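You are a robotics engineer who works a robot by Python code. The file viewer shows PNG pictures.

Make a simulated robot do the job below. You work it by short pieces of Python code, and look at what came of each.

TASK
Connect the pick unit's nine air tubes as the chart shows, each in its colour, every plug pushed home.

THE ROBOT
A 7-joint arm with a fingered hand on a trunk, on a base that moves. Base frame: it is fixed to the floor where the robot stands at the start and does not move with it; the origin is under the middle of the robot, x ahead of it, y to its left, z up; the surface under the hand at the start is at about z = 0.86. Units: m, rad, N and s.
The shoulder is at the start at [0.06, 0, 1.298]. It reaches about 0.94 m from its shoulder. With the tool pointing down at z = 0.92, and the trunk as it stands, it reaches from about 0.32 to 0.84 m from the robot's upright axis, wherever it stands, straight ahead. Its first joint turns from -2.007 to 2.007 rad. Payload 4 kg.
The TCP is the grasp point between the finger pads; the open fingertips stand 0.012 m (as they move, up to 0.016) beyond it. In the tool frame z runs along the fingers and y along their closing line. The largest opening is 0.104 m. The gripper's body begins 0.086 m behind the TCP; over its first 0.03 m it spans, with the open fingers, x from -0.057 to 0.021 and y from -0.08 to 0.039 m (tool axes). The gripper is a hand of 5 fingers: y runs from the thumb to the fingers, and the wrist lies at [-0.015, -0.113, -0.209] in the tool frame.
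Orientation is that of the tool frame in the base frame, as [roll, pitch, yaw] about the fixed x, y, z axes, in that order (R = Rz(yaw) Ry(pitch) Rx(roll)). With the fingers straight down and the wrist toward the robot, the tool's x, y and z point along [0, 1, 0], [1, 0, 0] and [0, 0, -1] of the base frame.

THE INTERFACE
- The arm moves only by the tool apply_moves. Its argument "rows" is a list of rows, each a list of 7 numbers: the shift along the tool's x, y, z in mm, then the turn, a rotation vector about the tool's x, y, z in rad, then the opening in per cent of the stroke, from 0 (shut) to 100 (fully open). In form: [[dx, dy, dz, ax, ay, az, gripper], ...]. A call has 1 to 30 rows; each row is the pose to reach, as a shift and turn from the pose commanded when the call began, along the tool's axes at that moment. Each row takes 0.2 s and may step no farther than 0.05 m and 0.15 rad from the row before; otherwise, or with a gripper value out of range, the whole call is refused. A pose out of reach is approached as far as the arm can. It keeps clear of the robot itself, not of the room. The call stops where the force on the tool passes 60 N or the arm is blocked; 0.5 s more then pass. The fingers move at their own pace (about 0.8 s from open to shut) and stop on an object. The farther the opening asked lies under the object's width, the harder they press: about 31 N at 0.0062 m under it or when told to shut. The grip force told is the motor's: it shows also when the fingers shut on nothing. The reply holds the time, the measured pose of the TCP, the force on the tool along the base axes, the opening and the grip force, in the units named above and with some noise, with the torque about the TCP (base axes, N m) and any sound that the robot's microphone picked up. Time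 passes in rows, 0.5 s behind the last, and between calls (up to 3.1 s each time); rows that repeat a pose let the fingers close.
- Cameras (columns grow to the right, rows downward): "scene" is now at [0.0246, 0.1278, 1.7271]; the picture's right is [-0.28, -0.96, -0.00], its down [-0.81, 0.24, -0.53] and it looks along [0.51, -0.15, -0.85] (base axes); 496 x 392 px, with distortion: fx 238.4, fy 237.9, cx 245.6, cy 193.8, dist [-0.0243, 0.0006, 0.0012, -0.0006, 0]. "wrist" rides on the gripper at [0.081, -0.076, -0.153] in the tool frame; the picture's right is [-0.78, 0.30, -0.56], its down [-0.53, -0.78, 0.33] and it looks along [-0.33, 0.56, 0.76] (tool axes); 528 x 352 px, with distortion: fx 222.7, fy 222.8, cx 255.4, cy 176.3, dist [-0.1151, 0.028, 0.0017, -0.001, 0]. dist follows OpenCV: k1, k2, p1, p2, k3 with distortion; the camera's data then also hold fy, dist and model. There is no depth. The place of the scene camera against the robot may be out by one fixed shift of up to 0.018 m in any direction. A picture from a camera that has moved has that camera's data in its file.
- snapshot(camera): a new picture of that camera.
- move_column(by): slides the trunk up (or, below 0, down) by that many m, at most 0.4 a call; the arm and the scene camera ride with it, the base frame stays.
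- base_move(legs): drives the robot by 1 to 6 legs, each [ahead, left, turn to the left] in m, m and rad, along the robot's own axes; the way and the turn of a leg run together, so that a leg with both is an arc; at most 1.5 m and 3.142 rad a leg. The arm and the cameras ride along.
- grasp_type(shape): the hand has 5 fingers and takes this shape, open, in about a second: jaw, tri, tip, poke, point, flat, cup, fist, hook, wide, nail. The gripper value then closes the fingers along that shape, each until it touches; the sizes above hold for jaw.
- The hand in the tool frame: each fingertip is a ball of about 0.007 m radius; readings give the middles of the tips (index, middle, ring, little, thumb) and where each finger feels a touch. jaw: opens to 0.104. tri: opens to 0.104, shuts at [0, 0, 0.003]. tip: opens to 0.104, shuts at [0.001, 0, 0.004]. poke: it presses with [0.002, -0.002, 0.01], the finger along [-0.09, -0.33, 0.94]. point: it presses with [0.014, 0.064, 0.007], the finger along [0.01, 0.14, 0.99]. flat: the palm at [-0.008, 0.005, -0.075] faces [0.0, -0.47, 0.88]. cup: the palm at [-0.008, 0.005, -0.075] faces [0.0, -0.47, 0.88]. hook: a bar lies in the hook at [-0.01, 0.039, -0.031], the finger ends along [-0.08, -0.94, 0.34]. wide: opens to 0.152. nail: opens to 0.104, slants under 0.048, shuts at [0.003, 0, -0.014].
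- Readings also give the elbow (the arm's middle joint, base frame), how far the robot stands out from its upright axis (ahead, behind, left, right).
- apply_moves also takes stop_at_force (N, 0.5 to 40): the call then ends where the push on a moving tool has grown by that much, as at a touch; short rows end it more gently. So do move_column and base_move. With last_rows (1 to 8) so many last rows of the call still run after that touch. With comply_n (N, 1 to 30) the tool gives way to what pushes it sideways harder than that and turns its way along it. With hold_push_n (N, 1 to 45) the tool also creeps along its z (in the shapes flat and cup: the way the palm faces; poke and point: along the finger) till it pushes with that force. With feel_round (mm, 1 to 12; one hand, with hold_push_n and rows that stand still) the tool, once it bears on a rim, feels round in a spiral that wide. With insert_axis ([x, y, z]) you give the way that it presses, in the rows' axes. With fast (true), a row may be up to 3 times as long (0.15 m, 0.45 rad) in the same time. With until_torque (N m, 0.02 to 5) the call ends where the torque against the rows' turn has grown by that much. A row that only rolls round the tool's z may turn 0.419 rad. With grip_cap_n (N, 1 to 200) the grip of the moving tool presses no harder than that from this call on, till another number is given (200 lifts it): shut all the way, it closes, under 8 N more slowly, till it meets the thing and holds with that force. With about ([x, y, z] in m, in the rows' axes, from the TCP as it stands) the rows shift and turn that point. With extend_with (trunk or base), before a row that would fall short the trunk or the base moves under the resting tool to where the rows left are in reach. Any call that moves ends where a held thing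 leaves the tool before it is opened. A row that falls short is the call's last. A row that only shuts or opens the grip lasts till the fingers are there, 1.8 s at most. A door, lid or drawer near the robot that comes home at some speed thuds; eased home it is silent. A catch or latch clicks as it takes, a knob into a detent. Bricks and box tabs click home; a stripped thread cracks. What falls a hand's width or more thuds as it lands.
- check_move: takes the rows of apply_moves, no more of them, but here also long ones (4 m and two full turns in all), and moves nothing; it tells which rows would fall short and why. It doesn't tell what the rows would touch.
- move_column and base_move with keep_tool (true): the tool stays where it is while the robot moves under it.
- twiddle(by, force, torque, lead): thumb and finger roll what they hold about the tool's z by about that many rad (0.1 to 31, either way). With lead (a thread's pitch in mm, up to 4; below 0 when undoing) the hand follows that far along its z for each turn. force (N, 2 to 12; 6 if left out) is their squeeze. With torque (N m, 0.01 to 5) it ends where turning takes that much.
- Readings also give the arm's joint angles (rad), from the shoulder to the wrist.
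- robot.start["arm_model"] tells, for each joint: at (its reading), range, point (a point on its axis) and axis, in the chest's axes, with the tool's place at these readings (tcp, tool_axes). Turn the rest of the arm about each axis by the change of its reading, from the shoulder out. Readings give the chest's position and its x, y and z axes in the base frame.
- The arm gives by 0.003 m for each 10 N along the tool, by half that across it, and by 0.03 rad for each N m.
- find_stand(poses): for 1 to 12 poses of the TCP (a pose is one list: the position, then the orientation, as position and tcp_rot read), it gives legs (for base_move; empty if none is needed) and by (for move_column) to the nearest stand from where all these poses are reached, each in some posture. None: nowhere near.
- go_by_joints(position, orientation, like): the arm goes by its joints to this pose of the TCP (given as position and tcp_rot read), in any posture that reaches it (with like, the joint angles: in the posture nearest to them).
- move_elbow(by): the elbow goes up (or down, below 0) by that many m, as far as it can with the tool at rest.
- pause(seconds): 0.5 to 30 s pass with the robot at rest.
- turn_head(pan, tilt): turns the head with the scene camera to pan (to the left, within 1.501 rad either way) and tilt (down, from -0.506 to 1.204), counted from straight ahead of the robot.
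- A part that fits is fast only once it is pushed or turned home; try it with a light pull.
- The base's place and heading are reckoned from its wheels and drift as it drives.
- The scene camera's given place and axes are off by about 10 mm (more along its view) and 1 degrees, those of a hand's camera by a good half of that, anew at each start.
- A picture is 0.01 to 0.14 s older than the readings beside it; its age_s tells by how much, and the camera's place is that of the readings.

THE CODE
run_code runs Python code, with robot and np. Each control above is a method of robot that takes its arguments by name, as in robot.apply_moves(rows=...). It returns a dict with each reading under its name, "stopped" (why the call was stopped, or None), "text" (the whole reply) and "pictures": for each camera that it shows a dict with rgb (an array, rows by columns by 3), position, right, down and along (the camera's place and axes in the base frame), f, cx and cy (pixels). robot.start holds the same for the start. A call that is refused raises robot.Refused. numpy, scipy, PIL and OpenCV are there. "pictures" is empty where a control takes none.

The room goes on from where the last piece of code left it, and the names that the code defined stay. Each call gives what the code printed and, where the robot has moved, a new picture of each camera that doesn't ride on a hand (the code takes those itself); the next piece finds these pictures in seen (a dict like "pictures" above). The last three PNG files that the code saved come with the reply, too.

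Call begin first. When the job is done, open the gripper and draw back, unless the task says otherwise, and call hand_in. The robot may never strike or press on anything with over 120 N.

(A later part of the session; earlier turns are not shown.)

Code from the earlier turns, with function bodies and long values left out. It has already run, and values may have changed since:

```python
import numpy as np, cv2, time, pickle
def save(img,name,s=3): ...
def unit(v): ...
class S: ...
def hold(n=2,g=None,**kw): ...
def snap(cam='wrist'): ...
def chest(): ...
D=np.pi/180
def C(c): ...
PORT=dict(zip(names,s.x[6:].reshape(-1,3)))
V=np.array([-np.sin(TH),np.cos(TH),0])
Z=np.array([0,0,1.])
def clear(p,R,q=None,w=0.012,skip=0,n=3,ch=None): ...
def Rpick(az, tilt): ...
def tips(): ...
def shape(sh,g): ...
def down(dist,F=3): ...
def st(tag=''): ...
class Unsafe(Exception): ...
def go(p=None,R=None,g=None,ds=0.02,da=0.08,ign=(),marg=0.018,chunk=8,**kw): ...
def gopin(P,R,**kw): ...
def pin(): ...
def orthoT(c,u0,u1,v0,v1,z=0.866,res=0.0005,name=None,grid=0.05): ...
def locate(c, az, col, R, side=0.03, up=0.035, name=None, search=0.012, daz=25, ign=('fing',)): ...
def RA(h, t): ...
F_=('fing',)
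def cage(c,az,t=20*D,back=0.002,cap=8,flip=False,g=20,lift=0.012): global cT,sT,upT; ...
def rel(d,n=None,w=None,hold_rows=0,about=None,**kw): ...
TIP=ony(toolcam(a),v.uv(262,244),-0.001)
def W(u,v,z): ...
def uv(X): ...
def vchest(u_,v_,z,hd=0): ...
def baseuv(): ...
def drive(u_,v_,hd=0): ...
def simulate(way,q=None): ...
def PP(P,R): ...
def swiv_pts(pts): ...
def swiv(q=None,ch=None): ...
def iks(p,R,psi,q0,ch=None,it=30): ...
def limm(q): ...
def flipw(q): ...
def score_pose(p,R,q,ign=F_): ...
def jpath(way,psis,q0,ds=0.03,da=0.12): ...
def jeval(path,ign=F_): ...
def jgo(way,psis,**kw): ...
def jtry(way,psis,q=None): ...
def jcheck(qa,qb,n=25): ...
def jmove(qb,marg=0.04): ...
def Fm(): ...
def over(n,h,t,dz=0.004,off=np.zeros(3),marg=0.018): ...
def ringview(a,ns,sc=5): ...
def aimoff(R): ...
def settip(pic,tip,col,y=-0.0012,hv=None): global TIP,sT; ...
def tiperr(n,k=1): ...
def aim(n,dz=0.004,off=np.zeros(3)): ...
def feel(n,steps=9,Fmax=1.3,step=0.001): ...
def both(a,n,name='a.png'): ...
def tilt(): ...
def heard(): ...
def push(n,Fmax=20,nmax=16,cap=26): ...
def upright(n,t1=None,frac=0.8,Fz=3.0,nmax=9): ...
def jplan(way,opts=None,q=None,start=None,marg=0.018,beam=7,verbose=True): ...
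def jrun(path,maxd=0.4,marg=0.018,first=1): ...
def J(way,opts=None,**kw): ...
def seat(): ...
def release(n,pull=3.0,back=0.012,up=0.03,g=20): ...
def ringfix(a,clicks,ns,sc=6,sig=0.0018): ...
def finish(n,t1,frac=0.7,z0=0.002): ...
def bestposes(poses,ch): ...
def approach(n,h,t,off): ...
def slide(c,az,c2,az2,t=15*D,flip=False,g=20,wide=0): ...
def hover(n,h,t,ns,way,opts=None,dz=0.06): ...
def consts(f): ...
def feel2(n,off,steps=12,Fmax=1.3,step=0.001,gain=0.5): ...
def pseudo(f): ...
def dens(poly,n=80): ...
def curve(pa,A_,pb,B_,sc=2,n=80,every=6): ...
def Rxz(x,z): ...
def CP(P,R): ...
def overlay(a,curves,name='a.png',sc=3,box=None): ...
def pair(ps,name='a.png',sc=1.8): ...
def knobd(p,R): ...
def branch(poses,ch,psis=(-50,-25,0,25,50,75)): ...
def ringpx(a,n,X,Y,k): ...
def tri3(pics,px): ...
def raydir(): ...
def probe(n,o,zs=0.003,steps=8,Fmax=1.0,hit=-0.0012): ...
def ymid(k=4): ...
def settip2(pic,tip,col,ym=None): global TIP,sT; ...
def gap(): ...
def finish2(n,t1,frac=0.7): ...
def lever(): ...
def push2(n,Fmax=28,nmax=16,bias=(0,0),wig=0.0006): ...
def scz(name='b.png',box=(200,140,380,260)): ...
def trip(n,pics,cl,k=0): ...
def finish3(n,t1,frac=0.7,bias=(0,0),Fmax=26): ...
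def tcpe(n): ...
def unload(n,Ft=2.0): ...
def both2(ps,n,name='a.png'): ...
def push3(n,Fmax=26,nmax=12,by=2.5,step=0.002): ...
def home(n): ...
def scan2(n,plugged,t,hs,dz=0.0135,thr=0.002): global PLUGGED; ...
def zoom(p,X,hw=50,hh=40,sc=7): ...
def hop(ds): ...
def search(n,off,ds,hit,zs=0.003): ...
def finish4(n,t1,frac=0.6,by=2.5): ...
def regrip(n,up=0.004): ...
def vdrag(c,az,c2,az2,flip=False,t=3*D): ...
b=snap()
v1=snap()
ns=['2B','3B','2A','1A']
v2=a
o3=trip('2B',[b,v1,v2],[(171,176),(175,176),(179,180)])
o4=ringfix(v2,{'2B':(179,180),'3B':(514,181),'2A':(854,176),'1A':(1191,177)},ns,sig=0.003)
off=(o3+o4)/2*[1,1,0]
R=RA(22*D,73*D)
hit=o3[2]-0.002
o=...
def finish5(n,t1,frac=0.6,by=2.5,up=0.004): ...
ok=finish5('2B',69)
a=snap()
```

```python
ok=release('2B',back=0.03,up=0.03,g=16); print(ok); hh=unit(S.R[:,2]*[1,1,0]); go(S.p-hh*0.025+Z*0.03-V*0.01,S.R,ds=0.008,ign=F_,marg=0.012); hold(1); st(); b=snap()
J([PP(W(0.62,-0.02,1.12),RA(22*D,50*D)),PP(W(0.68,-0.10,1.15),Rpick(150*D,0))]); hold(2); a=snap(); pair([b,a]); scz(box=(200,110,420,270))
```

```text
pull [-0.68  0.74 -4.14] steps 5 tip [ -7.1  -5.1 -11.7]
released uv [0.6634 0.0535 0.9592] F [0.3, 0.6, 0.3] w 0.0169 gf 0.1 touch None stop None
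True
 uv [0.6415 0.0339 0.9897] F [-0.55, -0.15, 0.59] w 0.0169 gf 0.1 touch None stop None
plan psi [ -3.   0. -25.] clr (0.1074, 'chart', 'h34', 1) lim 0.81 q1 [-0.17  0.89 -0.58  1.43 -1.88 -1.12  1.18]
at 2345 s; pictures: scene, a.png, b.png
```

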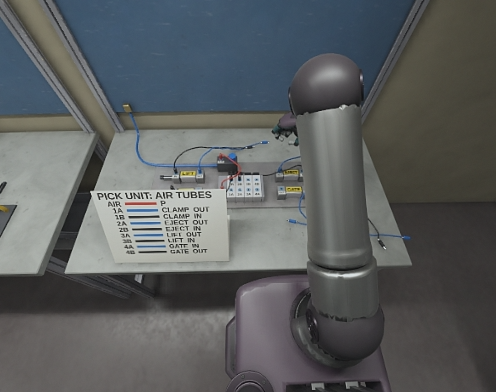

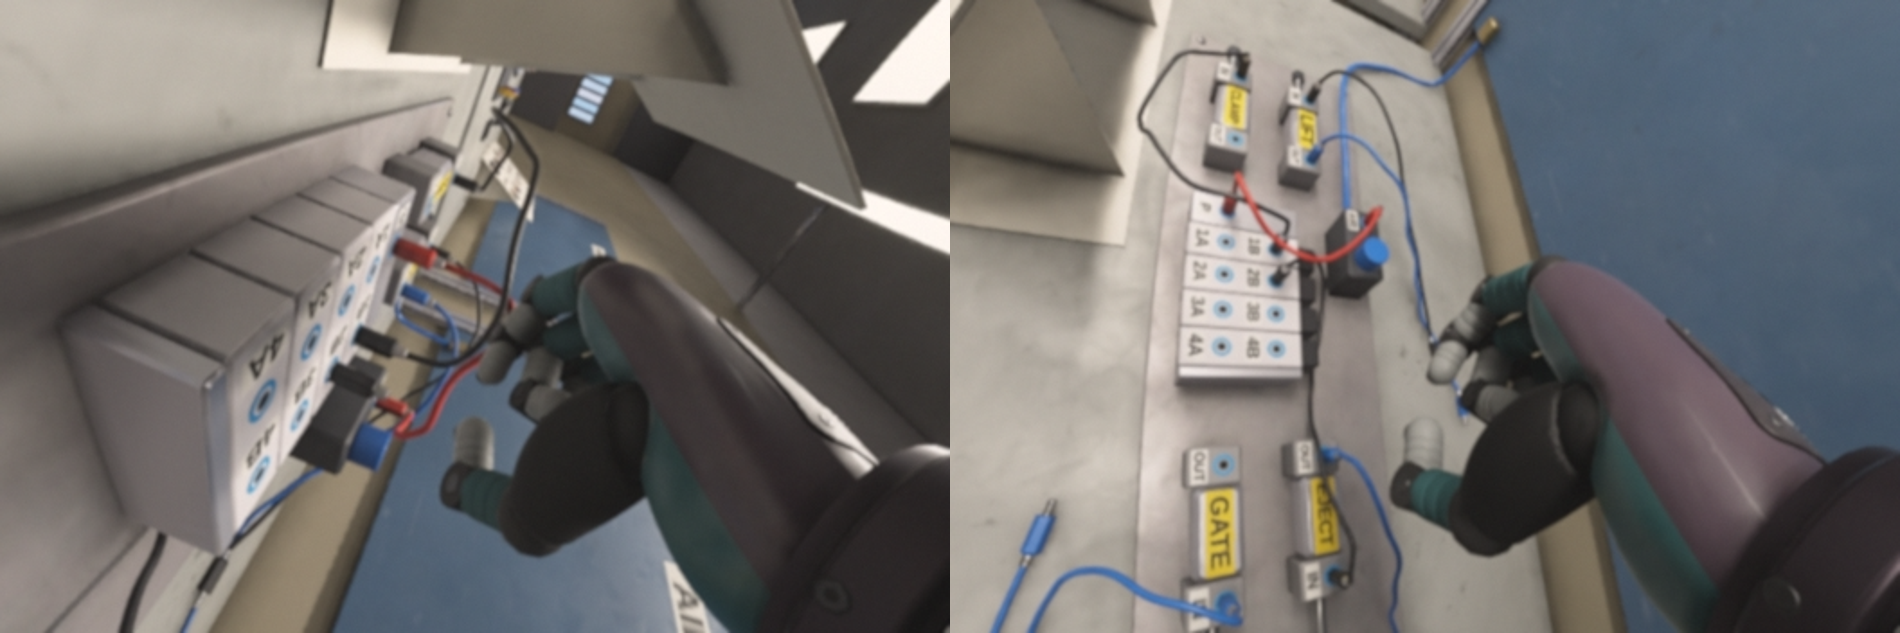

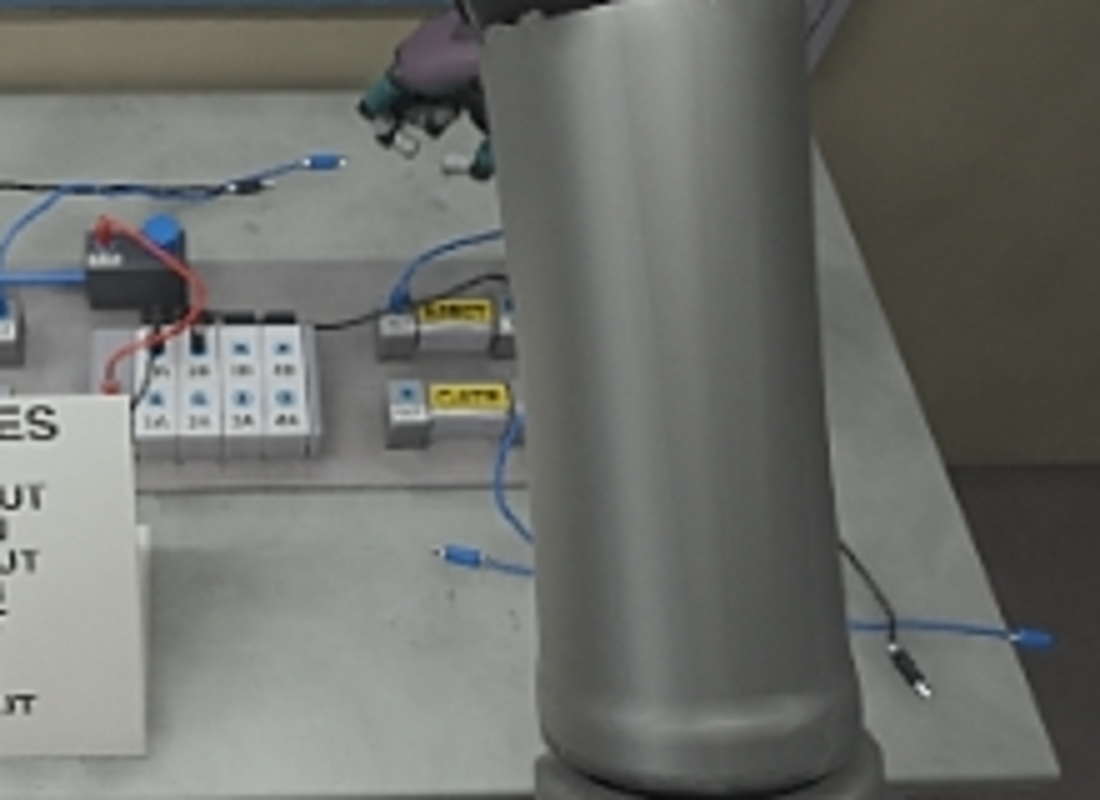

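```python
drive(0.23,-0.08); shape('tip',16)
J([PP(W(0.915,-0.06,1.02),Rpick(140*D,0))]); hold(3); b=snap()
J([PP(W(0.93,-0.03,0.97),Rpick(100*D,0))]); hold(3); a=snap(); pair([b,a]); orthoT(C(a),0.80,1.02,-0.12,0.16,res=0.0003,name='b.png',grid=0.02); print(S.q,swiv()/D)
```

```text
base (array([ 0.2348, -0.0827]), np.float64(-0.011897590558721999)) None
plan psi [-24. -25.] clr (0.0548, 'wall', 'h41', 4) lim 0.95 q1 [-0.13  1.21 -0.46  1.21 -1.7  -0.89  1.24]
plan psi [-26. -25.] clr (0.0527, 'wall', 'h6', 4) lim 1.22 q1 [-0.32  1.25 -0.44  1.34 -1.28 -0.36  1.51]
[-0.298  1.232 -0.408  1.344 -1.283 -0.333  1.489] -22.996255046759195
at 2357 s; pictures: scene, a.png, b.png
```

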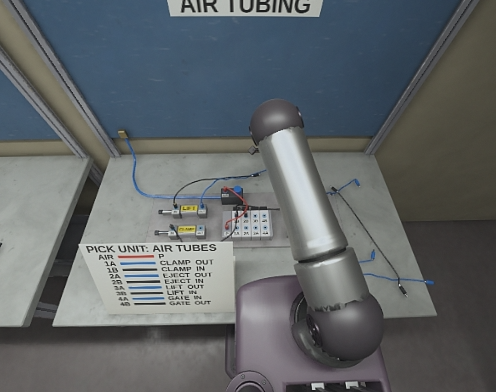

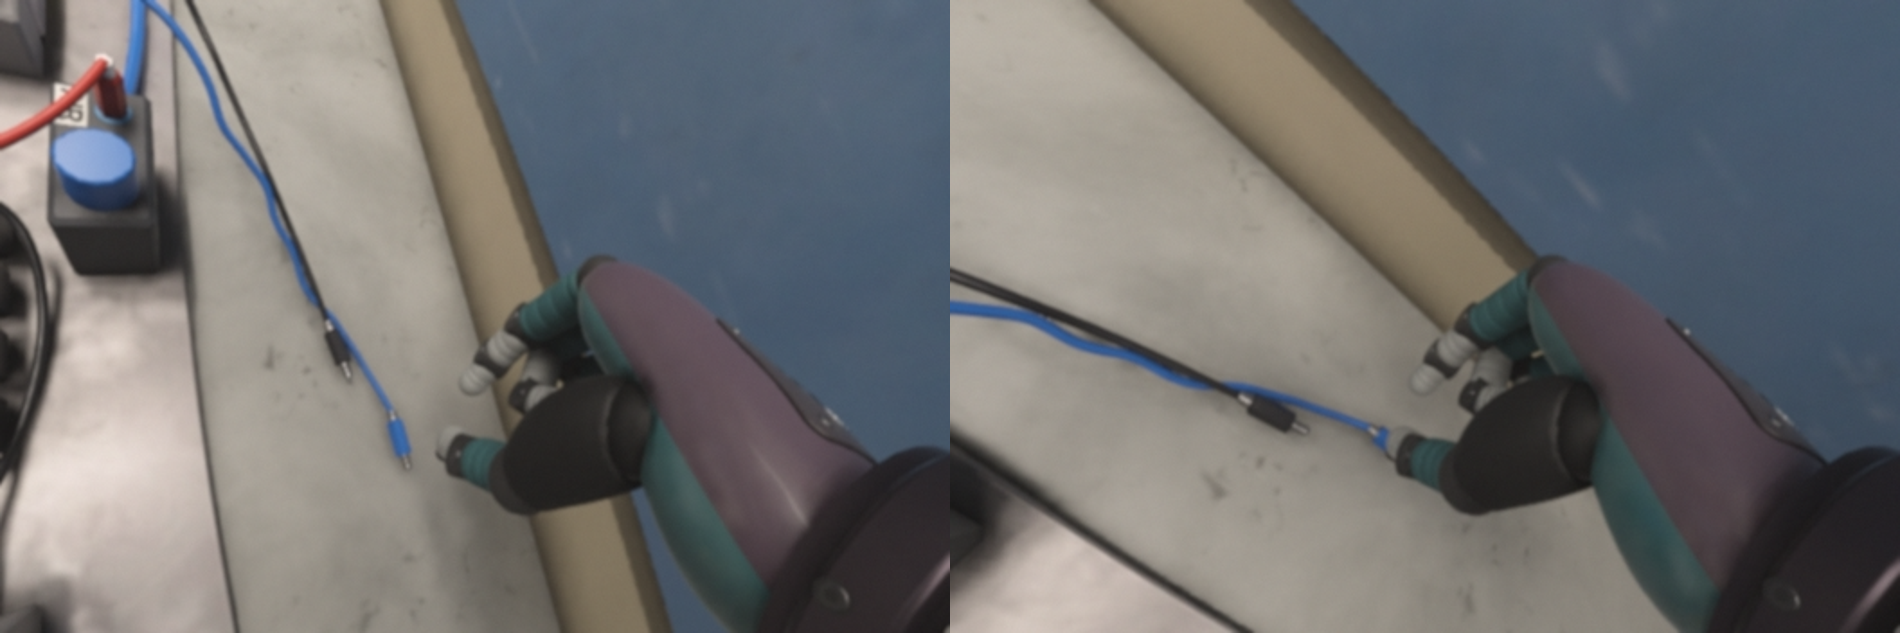

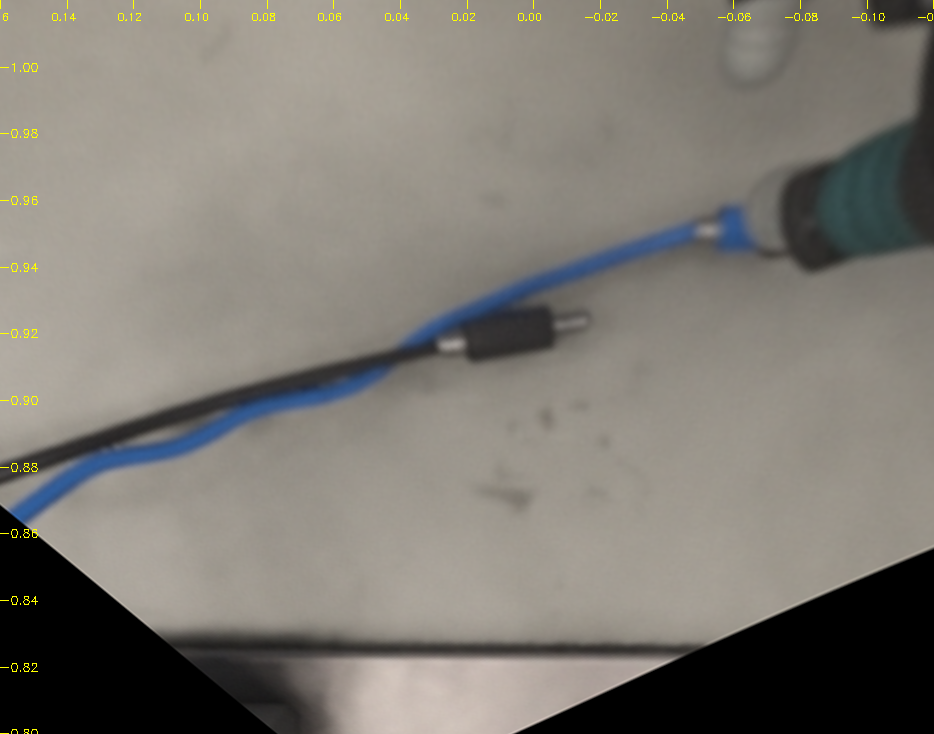

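```python
import inspect, types
fs=[k for k,v in globals().items() if isinstance(v,types.FunctionType) and not k.startswith('_')]
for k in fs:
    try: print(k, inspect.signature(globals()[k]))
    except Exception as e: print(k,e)
st()
```

```text
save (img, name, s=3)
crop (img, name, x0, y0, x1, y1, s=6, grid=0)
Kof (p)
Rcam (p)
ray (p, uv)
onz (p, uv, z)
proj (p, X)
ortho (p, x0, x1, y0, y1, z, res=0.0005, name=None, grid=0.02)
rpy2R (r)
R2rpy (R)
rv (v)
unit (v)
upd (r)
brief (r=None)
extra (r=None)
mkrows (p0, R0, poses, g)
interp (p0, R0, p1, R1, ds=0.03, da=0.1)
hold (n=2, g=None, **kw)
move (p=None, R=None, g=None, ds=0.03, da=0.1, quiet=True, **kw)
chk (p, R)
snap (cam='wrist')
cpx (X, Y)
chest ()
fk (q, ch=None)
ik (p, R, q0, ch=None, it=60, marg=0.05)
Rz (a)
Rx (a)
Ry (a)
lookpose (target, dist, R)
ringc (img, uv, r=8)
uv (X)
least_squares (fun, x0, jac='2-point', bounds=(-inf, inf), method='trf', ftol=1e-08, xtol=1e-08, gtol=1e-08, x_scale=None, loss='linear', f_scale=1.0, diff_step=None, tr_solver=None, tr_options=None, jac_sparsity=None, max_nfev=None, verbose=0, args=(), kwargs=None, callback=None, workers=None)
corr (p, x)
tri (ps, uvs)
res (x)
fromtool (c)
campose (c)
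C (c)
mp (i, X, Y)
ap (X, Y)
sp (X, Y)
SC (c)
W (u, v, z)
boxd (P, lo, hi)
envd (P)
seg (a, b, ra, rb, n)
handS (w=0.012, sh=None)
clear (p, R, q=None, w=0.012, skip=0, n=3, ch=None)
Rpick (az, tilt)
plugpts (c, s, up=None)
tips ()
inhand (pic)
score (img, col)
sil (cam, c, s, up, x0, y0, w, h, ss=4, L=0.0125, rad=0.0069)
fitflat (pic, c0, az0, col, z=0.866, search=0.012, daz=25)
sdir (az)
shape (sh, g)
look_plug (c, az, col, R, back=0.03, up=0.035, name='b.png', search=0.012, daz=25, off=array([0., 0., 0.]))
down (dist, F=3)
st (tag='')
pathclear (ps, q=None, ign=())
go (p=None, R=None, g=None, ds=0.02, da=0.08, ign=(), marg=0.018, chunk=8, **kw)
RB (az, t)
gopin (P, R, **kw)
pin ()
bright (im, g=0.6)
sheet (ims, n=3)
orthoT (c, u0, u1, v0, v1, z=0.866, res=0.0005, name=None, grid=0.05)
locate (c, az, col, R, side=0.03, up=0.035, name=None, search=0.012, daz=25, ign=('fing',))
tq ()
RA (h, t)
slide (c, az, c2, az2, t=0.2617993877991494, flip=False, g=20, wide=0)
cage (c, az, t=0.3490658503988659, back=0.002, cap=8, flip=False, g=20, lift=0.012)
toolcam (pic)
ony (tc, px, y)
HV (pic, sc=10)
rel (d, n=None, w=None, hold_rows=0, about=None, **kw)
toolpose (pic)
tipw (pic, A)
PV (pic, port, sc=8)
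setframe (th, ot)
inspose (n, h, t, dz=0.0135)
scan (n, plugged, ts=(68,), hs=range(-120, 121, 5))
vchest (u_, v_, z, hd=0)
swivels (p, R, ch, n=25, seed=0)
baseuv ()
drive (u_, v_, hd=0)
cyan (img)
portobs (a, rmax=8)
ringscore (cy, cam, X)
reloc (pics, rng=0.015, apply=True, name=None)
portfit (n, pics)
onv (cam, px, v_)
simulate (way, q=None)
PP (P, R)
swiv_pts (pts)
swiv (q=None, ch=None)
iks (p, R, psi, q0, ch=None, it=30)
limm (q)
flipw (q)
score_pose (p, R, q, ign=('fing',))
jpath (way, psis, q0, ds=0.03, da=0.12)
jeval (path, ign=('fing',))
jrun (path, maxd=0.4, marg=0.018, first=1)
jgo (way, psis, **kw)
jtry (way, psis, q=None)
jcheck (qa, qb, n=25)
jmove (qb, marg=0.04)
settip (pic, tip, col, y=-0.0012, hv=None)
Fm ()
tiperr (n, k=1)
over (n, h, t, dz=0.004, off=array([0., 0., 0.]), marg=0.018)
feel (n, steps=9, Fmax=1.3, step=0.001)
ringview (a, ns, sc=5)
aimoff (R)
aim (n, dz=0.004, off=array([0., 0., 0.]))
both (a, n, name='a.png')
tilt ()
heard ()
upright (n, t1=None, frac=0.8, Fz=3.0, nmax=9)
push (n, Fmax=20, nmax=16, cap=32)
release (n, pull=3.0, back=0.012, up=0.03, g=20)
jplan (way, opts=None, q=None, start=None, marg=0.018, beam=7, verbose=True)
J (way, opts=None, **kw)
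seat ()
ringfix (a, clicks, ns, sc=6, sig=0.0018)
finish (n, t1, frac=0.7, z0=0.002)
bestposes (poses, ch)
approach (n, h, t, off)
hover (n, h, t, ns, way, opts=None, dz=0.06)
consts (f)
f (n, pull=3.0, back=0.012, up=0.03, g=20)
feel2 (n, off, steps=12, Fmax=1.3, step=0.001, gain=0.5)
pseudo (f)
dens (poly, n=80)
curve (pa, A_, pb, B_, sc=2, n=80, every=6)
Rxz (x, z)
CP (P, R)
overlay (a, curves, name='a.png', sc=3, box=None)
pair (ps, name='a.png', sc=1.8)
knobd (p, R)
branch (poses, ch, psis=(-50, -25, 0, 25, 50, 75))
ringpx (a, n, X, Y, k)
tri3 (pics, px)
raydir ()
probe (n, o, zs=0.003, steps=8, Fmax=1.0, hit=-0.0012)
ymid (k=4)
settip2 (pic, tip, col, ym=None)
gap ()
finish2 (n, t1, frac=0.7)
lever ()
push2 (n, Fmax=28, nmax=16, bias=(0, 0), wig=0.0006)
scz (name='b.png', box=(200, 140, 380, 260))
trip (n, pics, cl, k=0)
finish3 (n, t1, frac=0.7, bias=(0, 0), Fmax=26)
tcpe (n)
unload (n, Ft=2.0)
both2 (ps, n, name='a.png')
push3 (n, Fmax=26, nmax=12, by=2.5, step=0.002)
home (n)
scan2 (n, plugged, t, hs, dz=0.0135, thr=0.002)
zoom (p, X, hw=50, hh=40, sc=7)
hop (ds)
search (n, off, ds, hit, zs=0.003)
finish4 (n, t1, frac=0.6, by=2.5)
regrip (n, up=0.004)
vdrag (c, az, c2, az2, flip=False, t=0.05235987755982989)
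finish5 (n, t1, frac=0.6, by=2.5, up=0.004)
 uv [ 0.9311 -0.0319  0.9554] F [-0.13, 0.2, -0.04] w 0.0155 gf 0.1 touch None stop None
at 2357 s; pictures: none, as the robot has not moved
```

```python
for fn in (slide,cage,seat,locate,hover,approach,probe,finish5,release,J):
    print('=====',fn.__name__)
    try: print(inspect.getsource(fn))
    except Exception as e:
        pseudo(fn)
a=snap()
save(a['rgb'],'a.png',2)
orthoT(C(a),0.82,1.02,-0.12,0.10,res=0.0003,name='b.png',grid=0.02)
```

```text
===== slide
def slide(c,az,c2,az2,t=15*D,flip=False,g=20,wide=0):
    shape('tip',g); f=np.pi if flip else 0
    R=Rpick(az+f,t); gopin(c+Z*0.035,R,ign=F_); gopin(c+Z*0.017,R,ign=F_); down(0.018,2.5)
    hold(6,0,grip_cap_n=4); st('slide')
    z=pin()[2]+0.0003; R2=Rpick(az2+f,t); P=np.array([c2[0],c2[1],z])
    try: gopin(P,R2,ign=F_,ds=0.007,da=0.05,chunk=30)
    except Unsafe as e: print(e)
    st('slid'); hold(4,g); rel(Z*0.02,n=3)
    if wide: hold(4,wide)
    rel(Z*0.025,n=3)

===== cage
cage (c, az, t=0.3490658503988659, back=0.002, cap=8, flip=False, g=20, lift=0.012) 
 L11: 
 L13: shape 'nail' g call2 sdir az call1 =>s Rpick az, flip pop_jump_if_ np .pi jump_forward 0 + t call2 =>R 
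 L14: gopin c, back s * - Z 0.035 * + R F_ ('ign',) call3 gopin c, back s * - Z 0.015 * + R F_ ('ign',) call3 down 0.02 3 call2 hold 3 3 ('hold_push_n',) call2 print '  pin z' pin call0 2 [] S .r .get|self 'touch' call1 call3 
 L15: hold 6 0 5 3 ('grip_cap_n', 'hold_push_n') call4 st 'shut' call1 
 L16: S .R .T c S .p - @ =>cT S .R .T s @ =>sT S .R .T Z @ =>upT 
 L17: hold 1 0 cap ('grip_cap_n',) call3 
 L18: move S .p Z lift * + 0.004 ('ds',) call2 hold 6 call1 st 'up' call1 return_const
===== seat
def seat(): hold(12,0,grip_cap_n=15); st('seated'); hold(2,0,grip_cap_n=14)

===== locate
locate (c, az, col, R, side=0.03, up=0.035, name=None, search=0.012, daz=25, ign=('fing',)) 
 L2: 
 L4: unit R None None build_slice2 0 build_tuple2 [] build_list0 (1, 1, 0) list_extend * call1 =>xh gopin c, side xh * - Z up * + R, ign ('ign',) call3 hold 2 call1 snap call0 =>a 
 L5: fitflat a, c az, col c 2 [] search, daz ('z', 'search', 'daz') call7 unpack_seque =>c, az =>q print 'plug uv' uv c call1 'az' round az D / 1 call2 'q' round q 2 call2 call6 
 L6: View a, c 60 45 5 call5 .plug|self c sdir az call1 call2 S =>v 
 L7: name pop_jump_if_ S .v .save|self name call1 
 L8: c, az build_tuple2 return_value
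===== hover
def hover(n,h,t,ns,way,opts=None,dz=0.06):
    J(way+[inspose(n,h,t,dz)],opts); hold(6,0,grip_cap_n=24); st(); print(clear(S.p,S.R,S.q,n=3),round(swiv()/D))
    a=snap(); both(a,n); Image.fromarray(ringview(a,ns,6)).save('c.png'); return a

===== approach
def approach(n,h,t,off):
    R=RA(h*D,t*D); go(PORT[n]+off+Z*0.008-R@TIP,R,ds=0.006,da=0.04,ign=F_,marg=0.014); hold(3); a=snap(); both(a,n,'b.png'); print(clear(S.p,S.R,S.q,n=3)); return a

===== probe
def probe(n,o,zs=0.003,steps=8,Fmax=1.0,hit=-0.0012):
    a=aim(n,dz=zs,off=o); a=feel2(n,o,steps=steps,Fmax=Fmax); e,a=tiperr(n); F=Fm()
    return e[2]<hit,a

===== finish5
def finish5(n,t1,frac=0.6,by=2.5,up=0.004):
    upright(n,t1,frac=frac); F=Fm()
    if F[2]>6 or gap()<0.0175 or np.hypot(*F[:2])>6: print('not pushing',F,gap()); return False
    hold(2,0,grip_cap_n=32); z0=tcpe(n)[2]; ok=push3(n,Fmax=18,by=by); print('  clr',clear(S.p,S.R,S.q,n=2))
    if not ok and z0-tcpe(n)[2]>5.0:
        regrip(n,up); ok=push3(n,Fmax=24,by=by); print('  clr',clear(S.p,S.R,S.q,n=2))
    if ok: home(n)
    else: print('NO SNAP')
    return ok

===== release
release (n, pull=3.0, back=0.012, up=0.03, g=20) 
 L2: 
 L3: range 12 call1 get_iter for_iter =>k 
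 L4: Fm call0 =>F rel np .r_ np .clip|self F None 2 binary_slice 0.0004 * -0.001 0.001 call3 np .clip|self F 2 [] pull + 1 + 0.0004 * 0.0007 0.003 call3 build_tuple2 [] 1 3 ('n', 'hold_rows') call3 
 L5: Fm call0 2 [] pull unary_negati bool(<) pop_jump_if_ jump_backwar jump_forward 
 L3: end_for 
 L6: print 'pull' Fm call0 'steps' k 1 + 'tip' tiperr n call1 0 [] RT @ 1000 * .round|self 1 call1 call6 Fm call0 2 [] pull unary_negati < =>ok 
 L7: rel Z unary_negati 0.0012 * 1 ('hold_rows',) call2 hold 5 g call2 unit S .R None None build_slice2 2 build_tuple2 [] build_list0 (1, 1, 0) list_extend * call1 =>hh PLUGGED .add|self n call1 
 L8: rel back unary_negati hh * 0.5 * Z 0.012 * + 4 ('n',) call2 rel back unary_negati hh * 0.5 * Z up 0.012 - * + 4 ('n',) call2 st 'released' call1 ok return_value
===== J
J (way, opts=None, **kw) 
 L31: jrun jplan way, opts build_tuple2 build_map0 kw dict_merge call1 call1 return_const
at 2357 s; pictures: a.png, b.png
```

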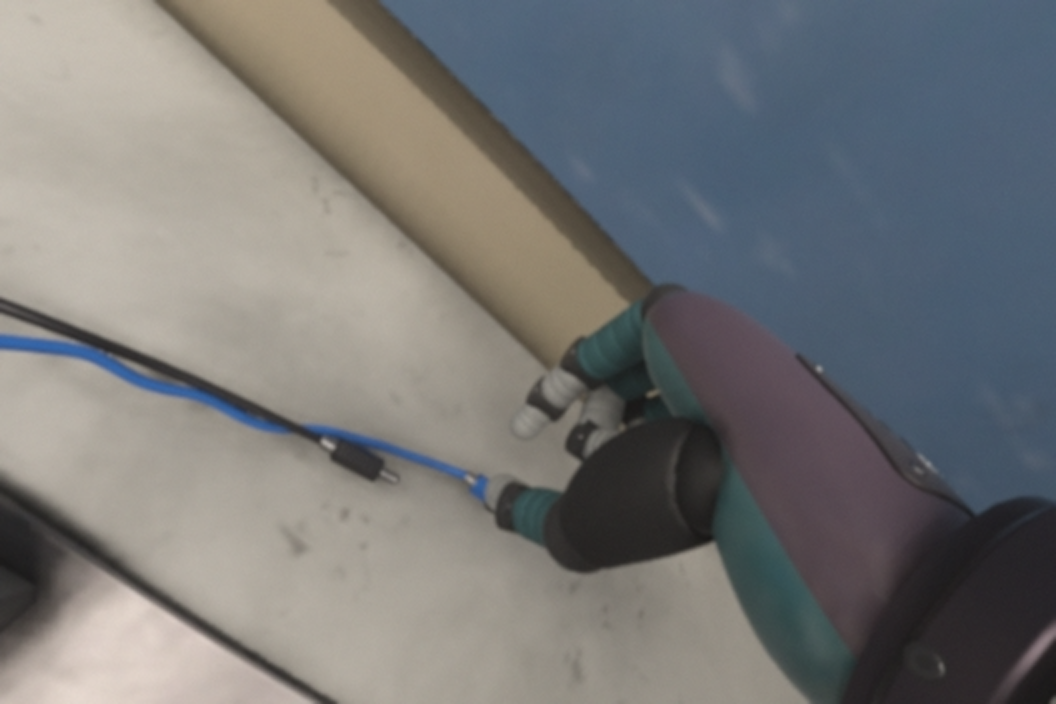

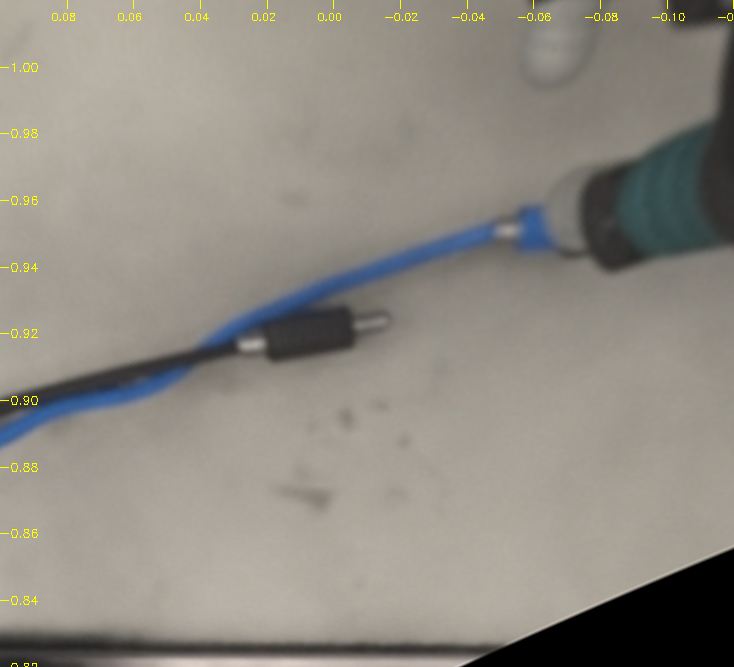

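```python
pseudo(Rpick); pseudo(gopin); pseudo(down)
R=Rpick(99*D,8*D)
c0=W(0.917,-0.031,0.866)
gopin(c0+Z*0.035,R,ign=F_); gopin(c0+Z*0.017,R,ign=F_); down(0.018,2.5); st('down')
a=snap(); save(a['rgb'],'a.png',2)
print(uv(pin()))
```

```text
Rpick (az, tilt) 
 L36: 
 L38: RT np .array|self np .cos|self az call1 np .sin|self az call1 0 build_list3 call1 @ =>s Z unary_negati np .cos|self tilt call1 * s np .sin|self tilt call1 * + =>z, s np .cos|self tilt call1 * Z np .sin|self tilt call1 * + =>x 
 L39: np .array|self x np .cross|self z, x call2 z build_list3 call1 .T return_value
gopin (P, R, **kw) 
 L31: go np .array|self P call1 R S .r 'shape' [] 'nail' bool(==) pop_jump_if_ NPIN jump_forward PIN @ - R build_tuple2 build_map0 kw dict_merge call1 return_value
down (dist, F=3) 
 L11: 
 L12: 0 None import_name =>io 0 None import_name =>contextlib 
 L13: contextlib .redirect_stdout|self io .StringIO|self call0 call1 before_with move S .p Z dist * - S .R 0.002 F ('ds', 'stop_at_force') call4 =>r None None None call2 
 L14: print 'down: z' S .p 2 [] r 'stopped' [] pop_jump_if_ 'stopped' jump_forward 'no touch' r .get|self 'touch' call1 call4 r return_value 
 L13: push_exc_inf with_except_ pop_jump_if_ reraise pop_except jump_backwar 
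 LNone: pop_except reraise
down: z 0.8728 stopped None
down uv [ 0.9161 -0.032   0.8728] F [-0.2, -0.5, 0.0] w 0.0174 gf 0.1 touch None stop stopped in row 10: the force on the tool changed by as much as was asked; the commanded pose now lies on the row's line, as far along as the tool got
[ 0.916  -0.0315  0.8693]
at 2362 s; pictures: scene, a.png
```

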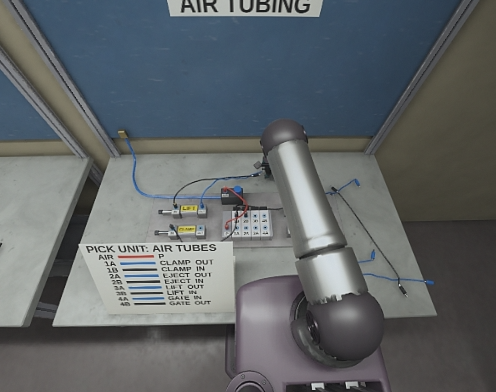

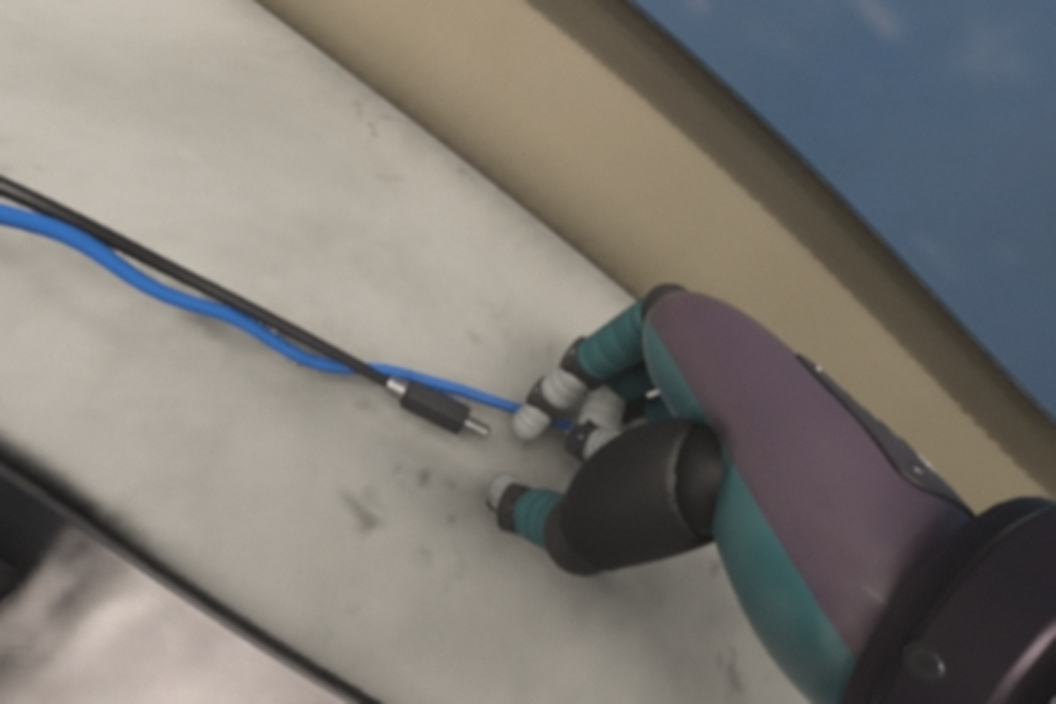

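```python
z=pin()[2]
print(tips())
gopin(W(0.920,-0.010,z),S.R,ign=F_,ds=0.005); gopin(W(0.9195,0.004,z),S.R,ign=F_,ds=0.005); hold(2); st()
a=snap(); save(a['rgb'],'a.png',2)
```

```text
tips [0.0004, 0.0153, 0.0044] [0.0001, -0.0159, 0.0026]
None
 uv [0.9192 0.0025 0.873 ] F [-0.24, -0.35, 0.88] w 0.0151 gf 0.0 touch [None, None, None, None, [-0.0058, -0.0174, 0.0108]] stop None
at 2366 s; pictures: scene, a.png
```

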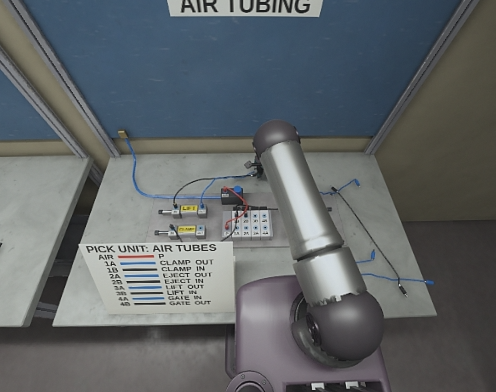

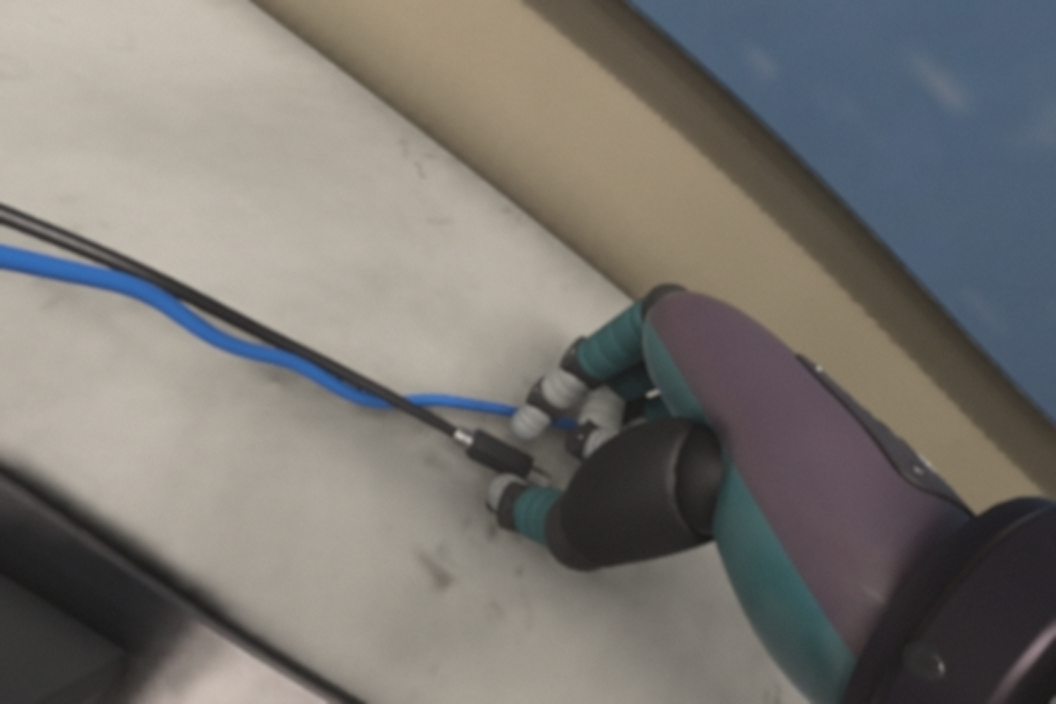

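```python
hold(6,0,grip_cap_n=4); st('pinch')
z=pin()[2]+0.0003
try: gopin(W(0.878,0.012,z),Rpick(10*D,8*D),ign=F_,ds=0.007,da=0.05,chunk=30)
except Unsafe as e: print(e)
st('slid'); print(S.q.round(2), swiv()/D)
a=snap(); save(a['rgb'],'a.png',2)
```

```text
pinch uv [0.9193 0.0025 0.8733] F [-0.14, -0.33, 1.64] w 0.0047 gf 3.9 touch [[0.0006, 0.0068, 0.0064], None, None, None, [-0.0004, -0.0073, 0.0063]] stop None
slid uv [0.8773 0.0145 0.873 ] F [0.7, -0.1, 3.2] w 0.0043 gf 3.8 touch [[0.0003, 0.0066, 0.0072], None, None, None, [-0.0001, -0.0062, 0.0056]] stop None
[-0.73  1.58 -0.68  1.05  0.08  0.73  2.02] -43.37399250703389
at 2375 s; pictures: scene, a.png
```

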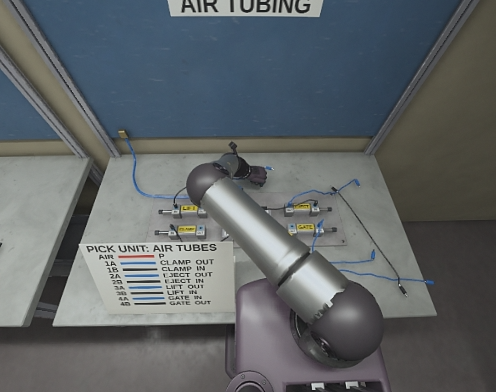

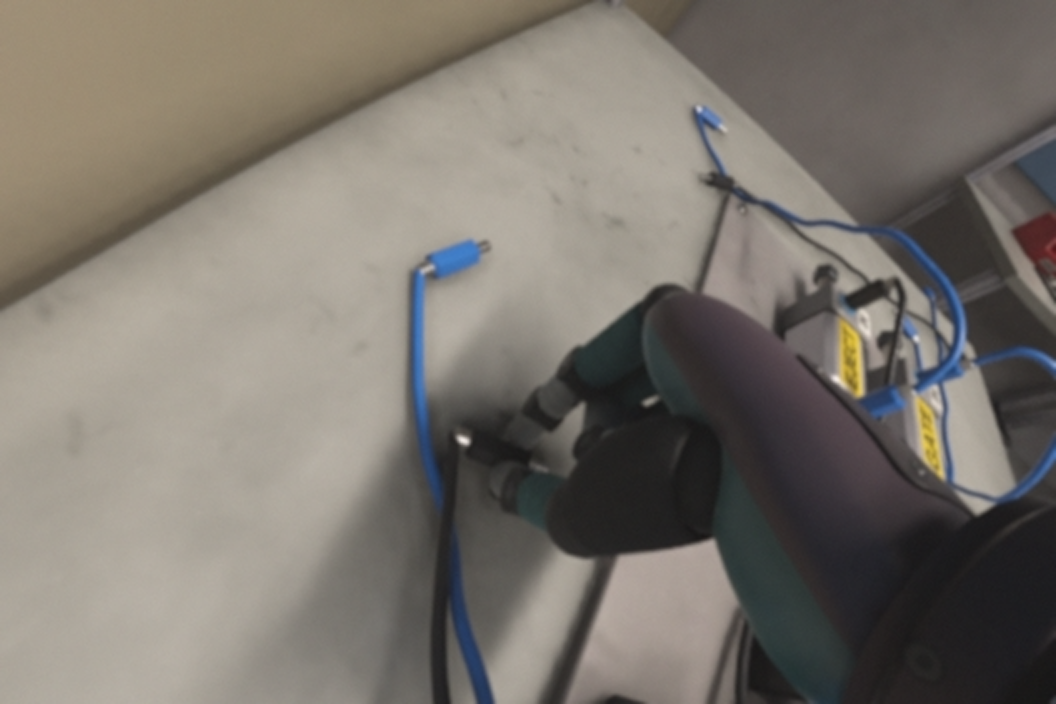

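```python
hold(4,16); rel(Z*0.02,n=3); rel(Z*0.04,n=3); st()
a=snap(); orthoT(C(a),0.82,1.02,-0.12,0.12,res=0.0003,name='b.png',grid=0.02)
shape('nail',20)
pseudo(branch); pseudo(jplan)
c=W(0.878,0.014,0.866)
ps=[PP(c+Z*0.10,Rpick(190*D,14*D)),PP(c,Rpick(190*D,14*D))]
branch(ps,chest())
```

```text
uv [0.8806 0.0152 0.9329] F [-0.1, 0.0, -0.2] w 0.017 gf 0.0 touch None stop None
branch (poses, ch, psis=(-50, -25, 0, 25, 50, 75)) 
 L2: 
 L3: poses get_iter for_iter unpack_seque =>p_, R_ 
 L4: build_list0 =>out 
 L5: psis get_iter for_iter =>psi 
 L6: iks p_, R_ psi D * np .array|self build_list0 (-0.2, 0.9, -0.4, 1.7, -1.5, -1.0, 0.0) list_extend call1 ch 80 ('it',) call6 unpack_seque =>q, e q 4 6 build_list2 [] np .pi + 2 np .pi * % np .pi - q 4 6 build_list2 => 
 L7: q 5 [] 0 bool(>) pop_jump_if_ flipw q call1 =>q 
 L8: out .append|self e 0.002 bool(<) pop_jump_if_ '%d:%.2f/%.2f(%.1f,%.1f,%.1f)' psi limm q call1 limm flipw q call1 call1 build_list3 q 4 None binary_slice list_extend call6 % jump_forward '-' call1 jump_backwar 
 L5: end_for 
 L9: print ' ' build_list1 out list_extend call6 call0 jump_backwar 
 L3: end_for return_const
jplan (way, opts=None, q=None, start=None, marg=0.018, beam=7, verbose=True) 
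 L2: 
 L3: start pop_jump_if_ S .p S .R build_tuple2 =>start, q pop_jump_if_ S .q .copy|self call0 jump_forward q =>q 0 swiv q call1 D / build_list1 q, start 0 [] start 1 [] q 0 build_tuple4 build_list1 build_tuple4 build_list1 =>states, start =>prev 
 L4: enumerate way call1 get_iter for_iter unpack_seque =>i, wp 
 L5: opts pop_jump_if_ opts, i [] pop_jump_if_ opts, i [] jump_forward (-25, 0, 20, 40, 60, 80) =>o np .ndim|self o call1 0 bool(==) pop_jump_if_ o build_list1 jump_forward o =>o build_list0 =>new build_list0 =>why 
 L6: states get_iter for_iter unpack_seque =>cost, ps =>q0 =>path 
 L7: o get_iter for_iter =>s1 
 L8: jpath prev, wp build_list2 ps -1 [] D * s1 D * build_list2 q0 0.035 0.14 ('ds', 'da') call5 1 None binary_slice =>sg np .array|self q0 build_list1 sg get_iter x build_list0 get_iter for_iter =>x x 2 [] list_append jump_backwar end_for =>x + call1 =>Q min <code> make_functio Q 1 None binary_slice get_iter call0 call1 =>lm max <code> make_functio sg get_iter call0 call1 =>er 
 L9: lm 0.08 bool(<) pop_jump_if_ er 0.002 bool(>) pop_jump_if_ why .append|self s1 'lim' round lm 2 call2 round er 3 call2 build_tuple4 call1 jump_backwar 
 L10: min <code> make_functio sg get_iter call0 call1 =>cl 
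 L11: cl 0 [] marg bool(<) pop_jump_if_ why .append|self s1 cl build_tuple2 call1 jump_backwar 
 L12: cost np .abs|self np .diff|self Q 0 ('axis',) call2 call1 .max|self 1 call1 .sum|self call0 + 3 max 0 0.35 lm - call2 * + 60 max 0 0.04 cl 0 [] - call2 * + 2 max 0 np .abs|self np .diff|self Q 0 ('axis',) call2 call1 .max|self call0 0.35 - call2 * + =>c 
 L13: new .append|self c ps s1 build_list1 + Q -1 [] path sg + build_tuple4 call1 jump_backwar 
 L7: end_for jump_backwar 
 L6: end_for 
 L14: new pop_jump_if_ Unsafe 'no way to waypoint %d: %s' i, why None 12 binary_slice build_tuple2 % call1 raise_vararg 
 L15: new .sort|self <code> make_functio ('key',) call1 build_list0 =>states 
 L16: new get_iter for_iter =>x 
 L17: all x build_tuple1 <code> make_functio set_function states get_iter call0 call1 pop_jump_if_ jump_backwar states .append|self x call1 jump_backwar 
 L16: end_for 
 L18: states None beam binary_slice =>states, wp =>prev jump_backwar 
 L4: end_for 
 L19: states 0 [] unpack_seque =>c =>ps =>q1 =>path 
 L20: verbose pop_jump_if_ len path call1 2 bool(>) pop_jump_if_ jeval path 1 None binary_slice call1 jump_forward build_map0 =>ev print 'plan psi' np .round|self ps call1 'clr' ev .get|self 'clr' call1 'lim' ev .get|self 'lim' call1 'q1' q1 .round|self 2 call1 call8 
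 L21: path return_value 
 LNone: 
 L8: =>x reraise
  -50:0.32/0.32(-1.7,-1.6,1.2) -25:0.32/0.32(-2.1,-1.6,1.3) 0:0.31/0.32(-2.5,-1.5,1.3) 25:-0.12/0.32(-3.0,-1.5,1.4) 50:-0.00/0.32(2.9,-1.5,1.5) 75:0.32/0.32(2.4,-1.5,1.5)
  - - - - - -
at 2383 s; pictures: scene, b.png
```

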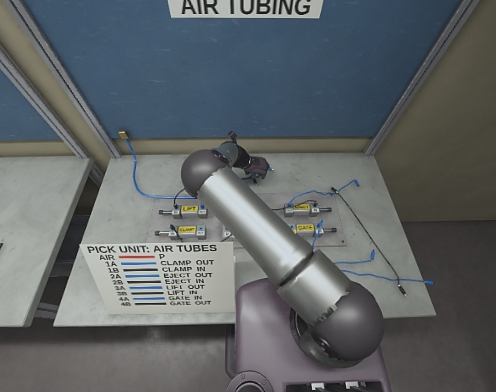

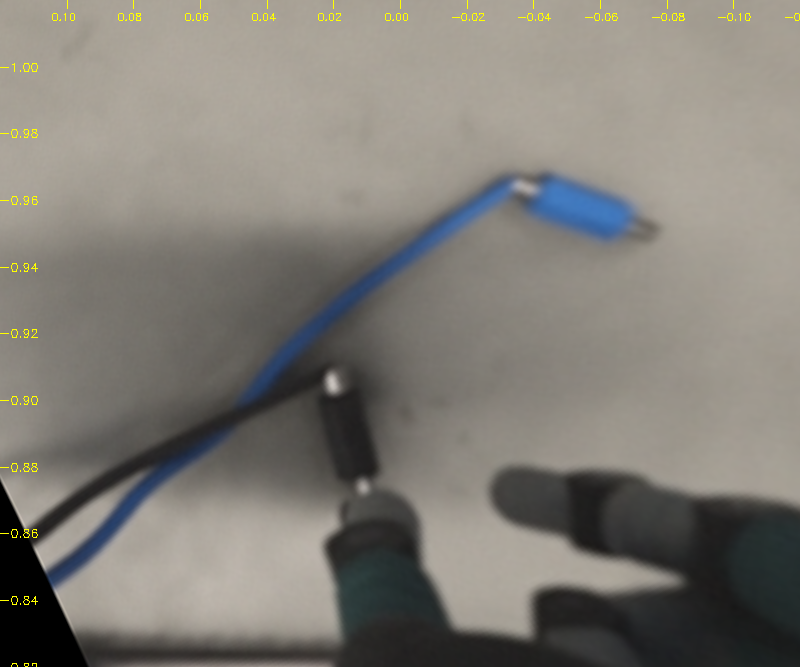

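```python
ch=chest(); print(ch, baseuv()); pseudo(vchest); print(S.r.get('stands_out') or [k for k in S.r.keys()])
c=W(0.889,0.015,0.866)
for az in (180,193,205,215):
    p,R=PP(c,Rpick(az*D,14*D)); w=p+R@np.array([-0.015,-0.113,-0.209]); print(az,uv(w))
print(S.r['text'][:1500])
```

```text
(array([ 0.2505, -0.0329,  1.3231]), array([[ 0.9837, -0.1799,  0.0016],
       [ 0.1799,  0.9837,  0.002 ],
       [-0.0019, -0.0017,  1.    ]])) (array([ 0.2351, -0.0827]), np.float64(-0.011897590558721999))
vchest (u_, v_, z, hd=0) 
 L2: W u_, v_ z call3 RT Rz hd call1 @ build_tuple2 return_value
['stopped', 'text', 'time_s', 'position', 'tcp_rot', 'force', 'mean force', 'wrist_torque', 'gripper_width', 'grip_force', 'shape', 'fingertips', 'joint angles', 'elbow', "joints allow a turn about the tool's z of", 'trunk travel left (down, up)', 'robot x, y, heading', 'stands out', 'chest position', 'chest axes', 'head pan, tilt', 'pictures']
180 [ 0.9531 -0.098   1.0505]
193 [ 0.9769 -0.0807  1.0505]
205 [ 0.9949 -0.0603  1.0505]
215 [ 1.0063 -0.0408  1.0505]
time_s: 2382.7
position: [0.8662, 0.1832, 0.933]
tcp_rot: [3.14, -0.139, 0.369]
force: [0.3, 0.3, 0.0]
mean force: [0.11, -0.02, 0.13]
wrist_torque: [-0.04, 0.02, 0.0]
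gripper_width: 0.021
grip_force: 0.1
shape: nail
fingertips: [[0.0028, 0.0183, -0.0134], [-0.0085, -0.0044, -0.0473], [-0.0252, -0.0073, -0.0551], [-0.0359, -0.0085, -0.0618], [0.003, -0.0179, -0.0143]]
joint angles: [-0.737, 1.44, -0.67, 1.148, 0.031, 0.745, 1.986]
elbow: [0.5173, 0.252, 1.3679]
joints allow a turn about the tool's z of: [1.396, -5.585]
trunk travel left (down, up): [-0.899, 0.091]
robot x, y, heading: [0.251, -0.0355, 0.179]
stands out: [0.666, 0.276, 0.315, 0.276]
chest position: [0.2505, -0.0329, 1.3231]
chest axes: [[0.9837, 0.1799, -0.0019], [-0.1799, 0.9837, -0.0017], [0.0016, 0.002, 1.0]]
head pan, tilt: [0.002, 0.998]
at 2383 s; pictures: none, as the robot has not moved
```

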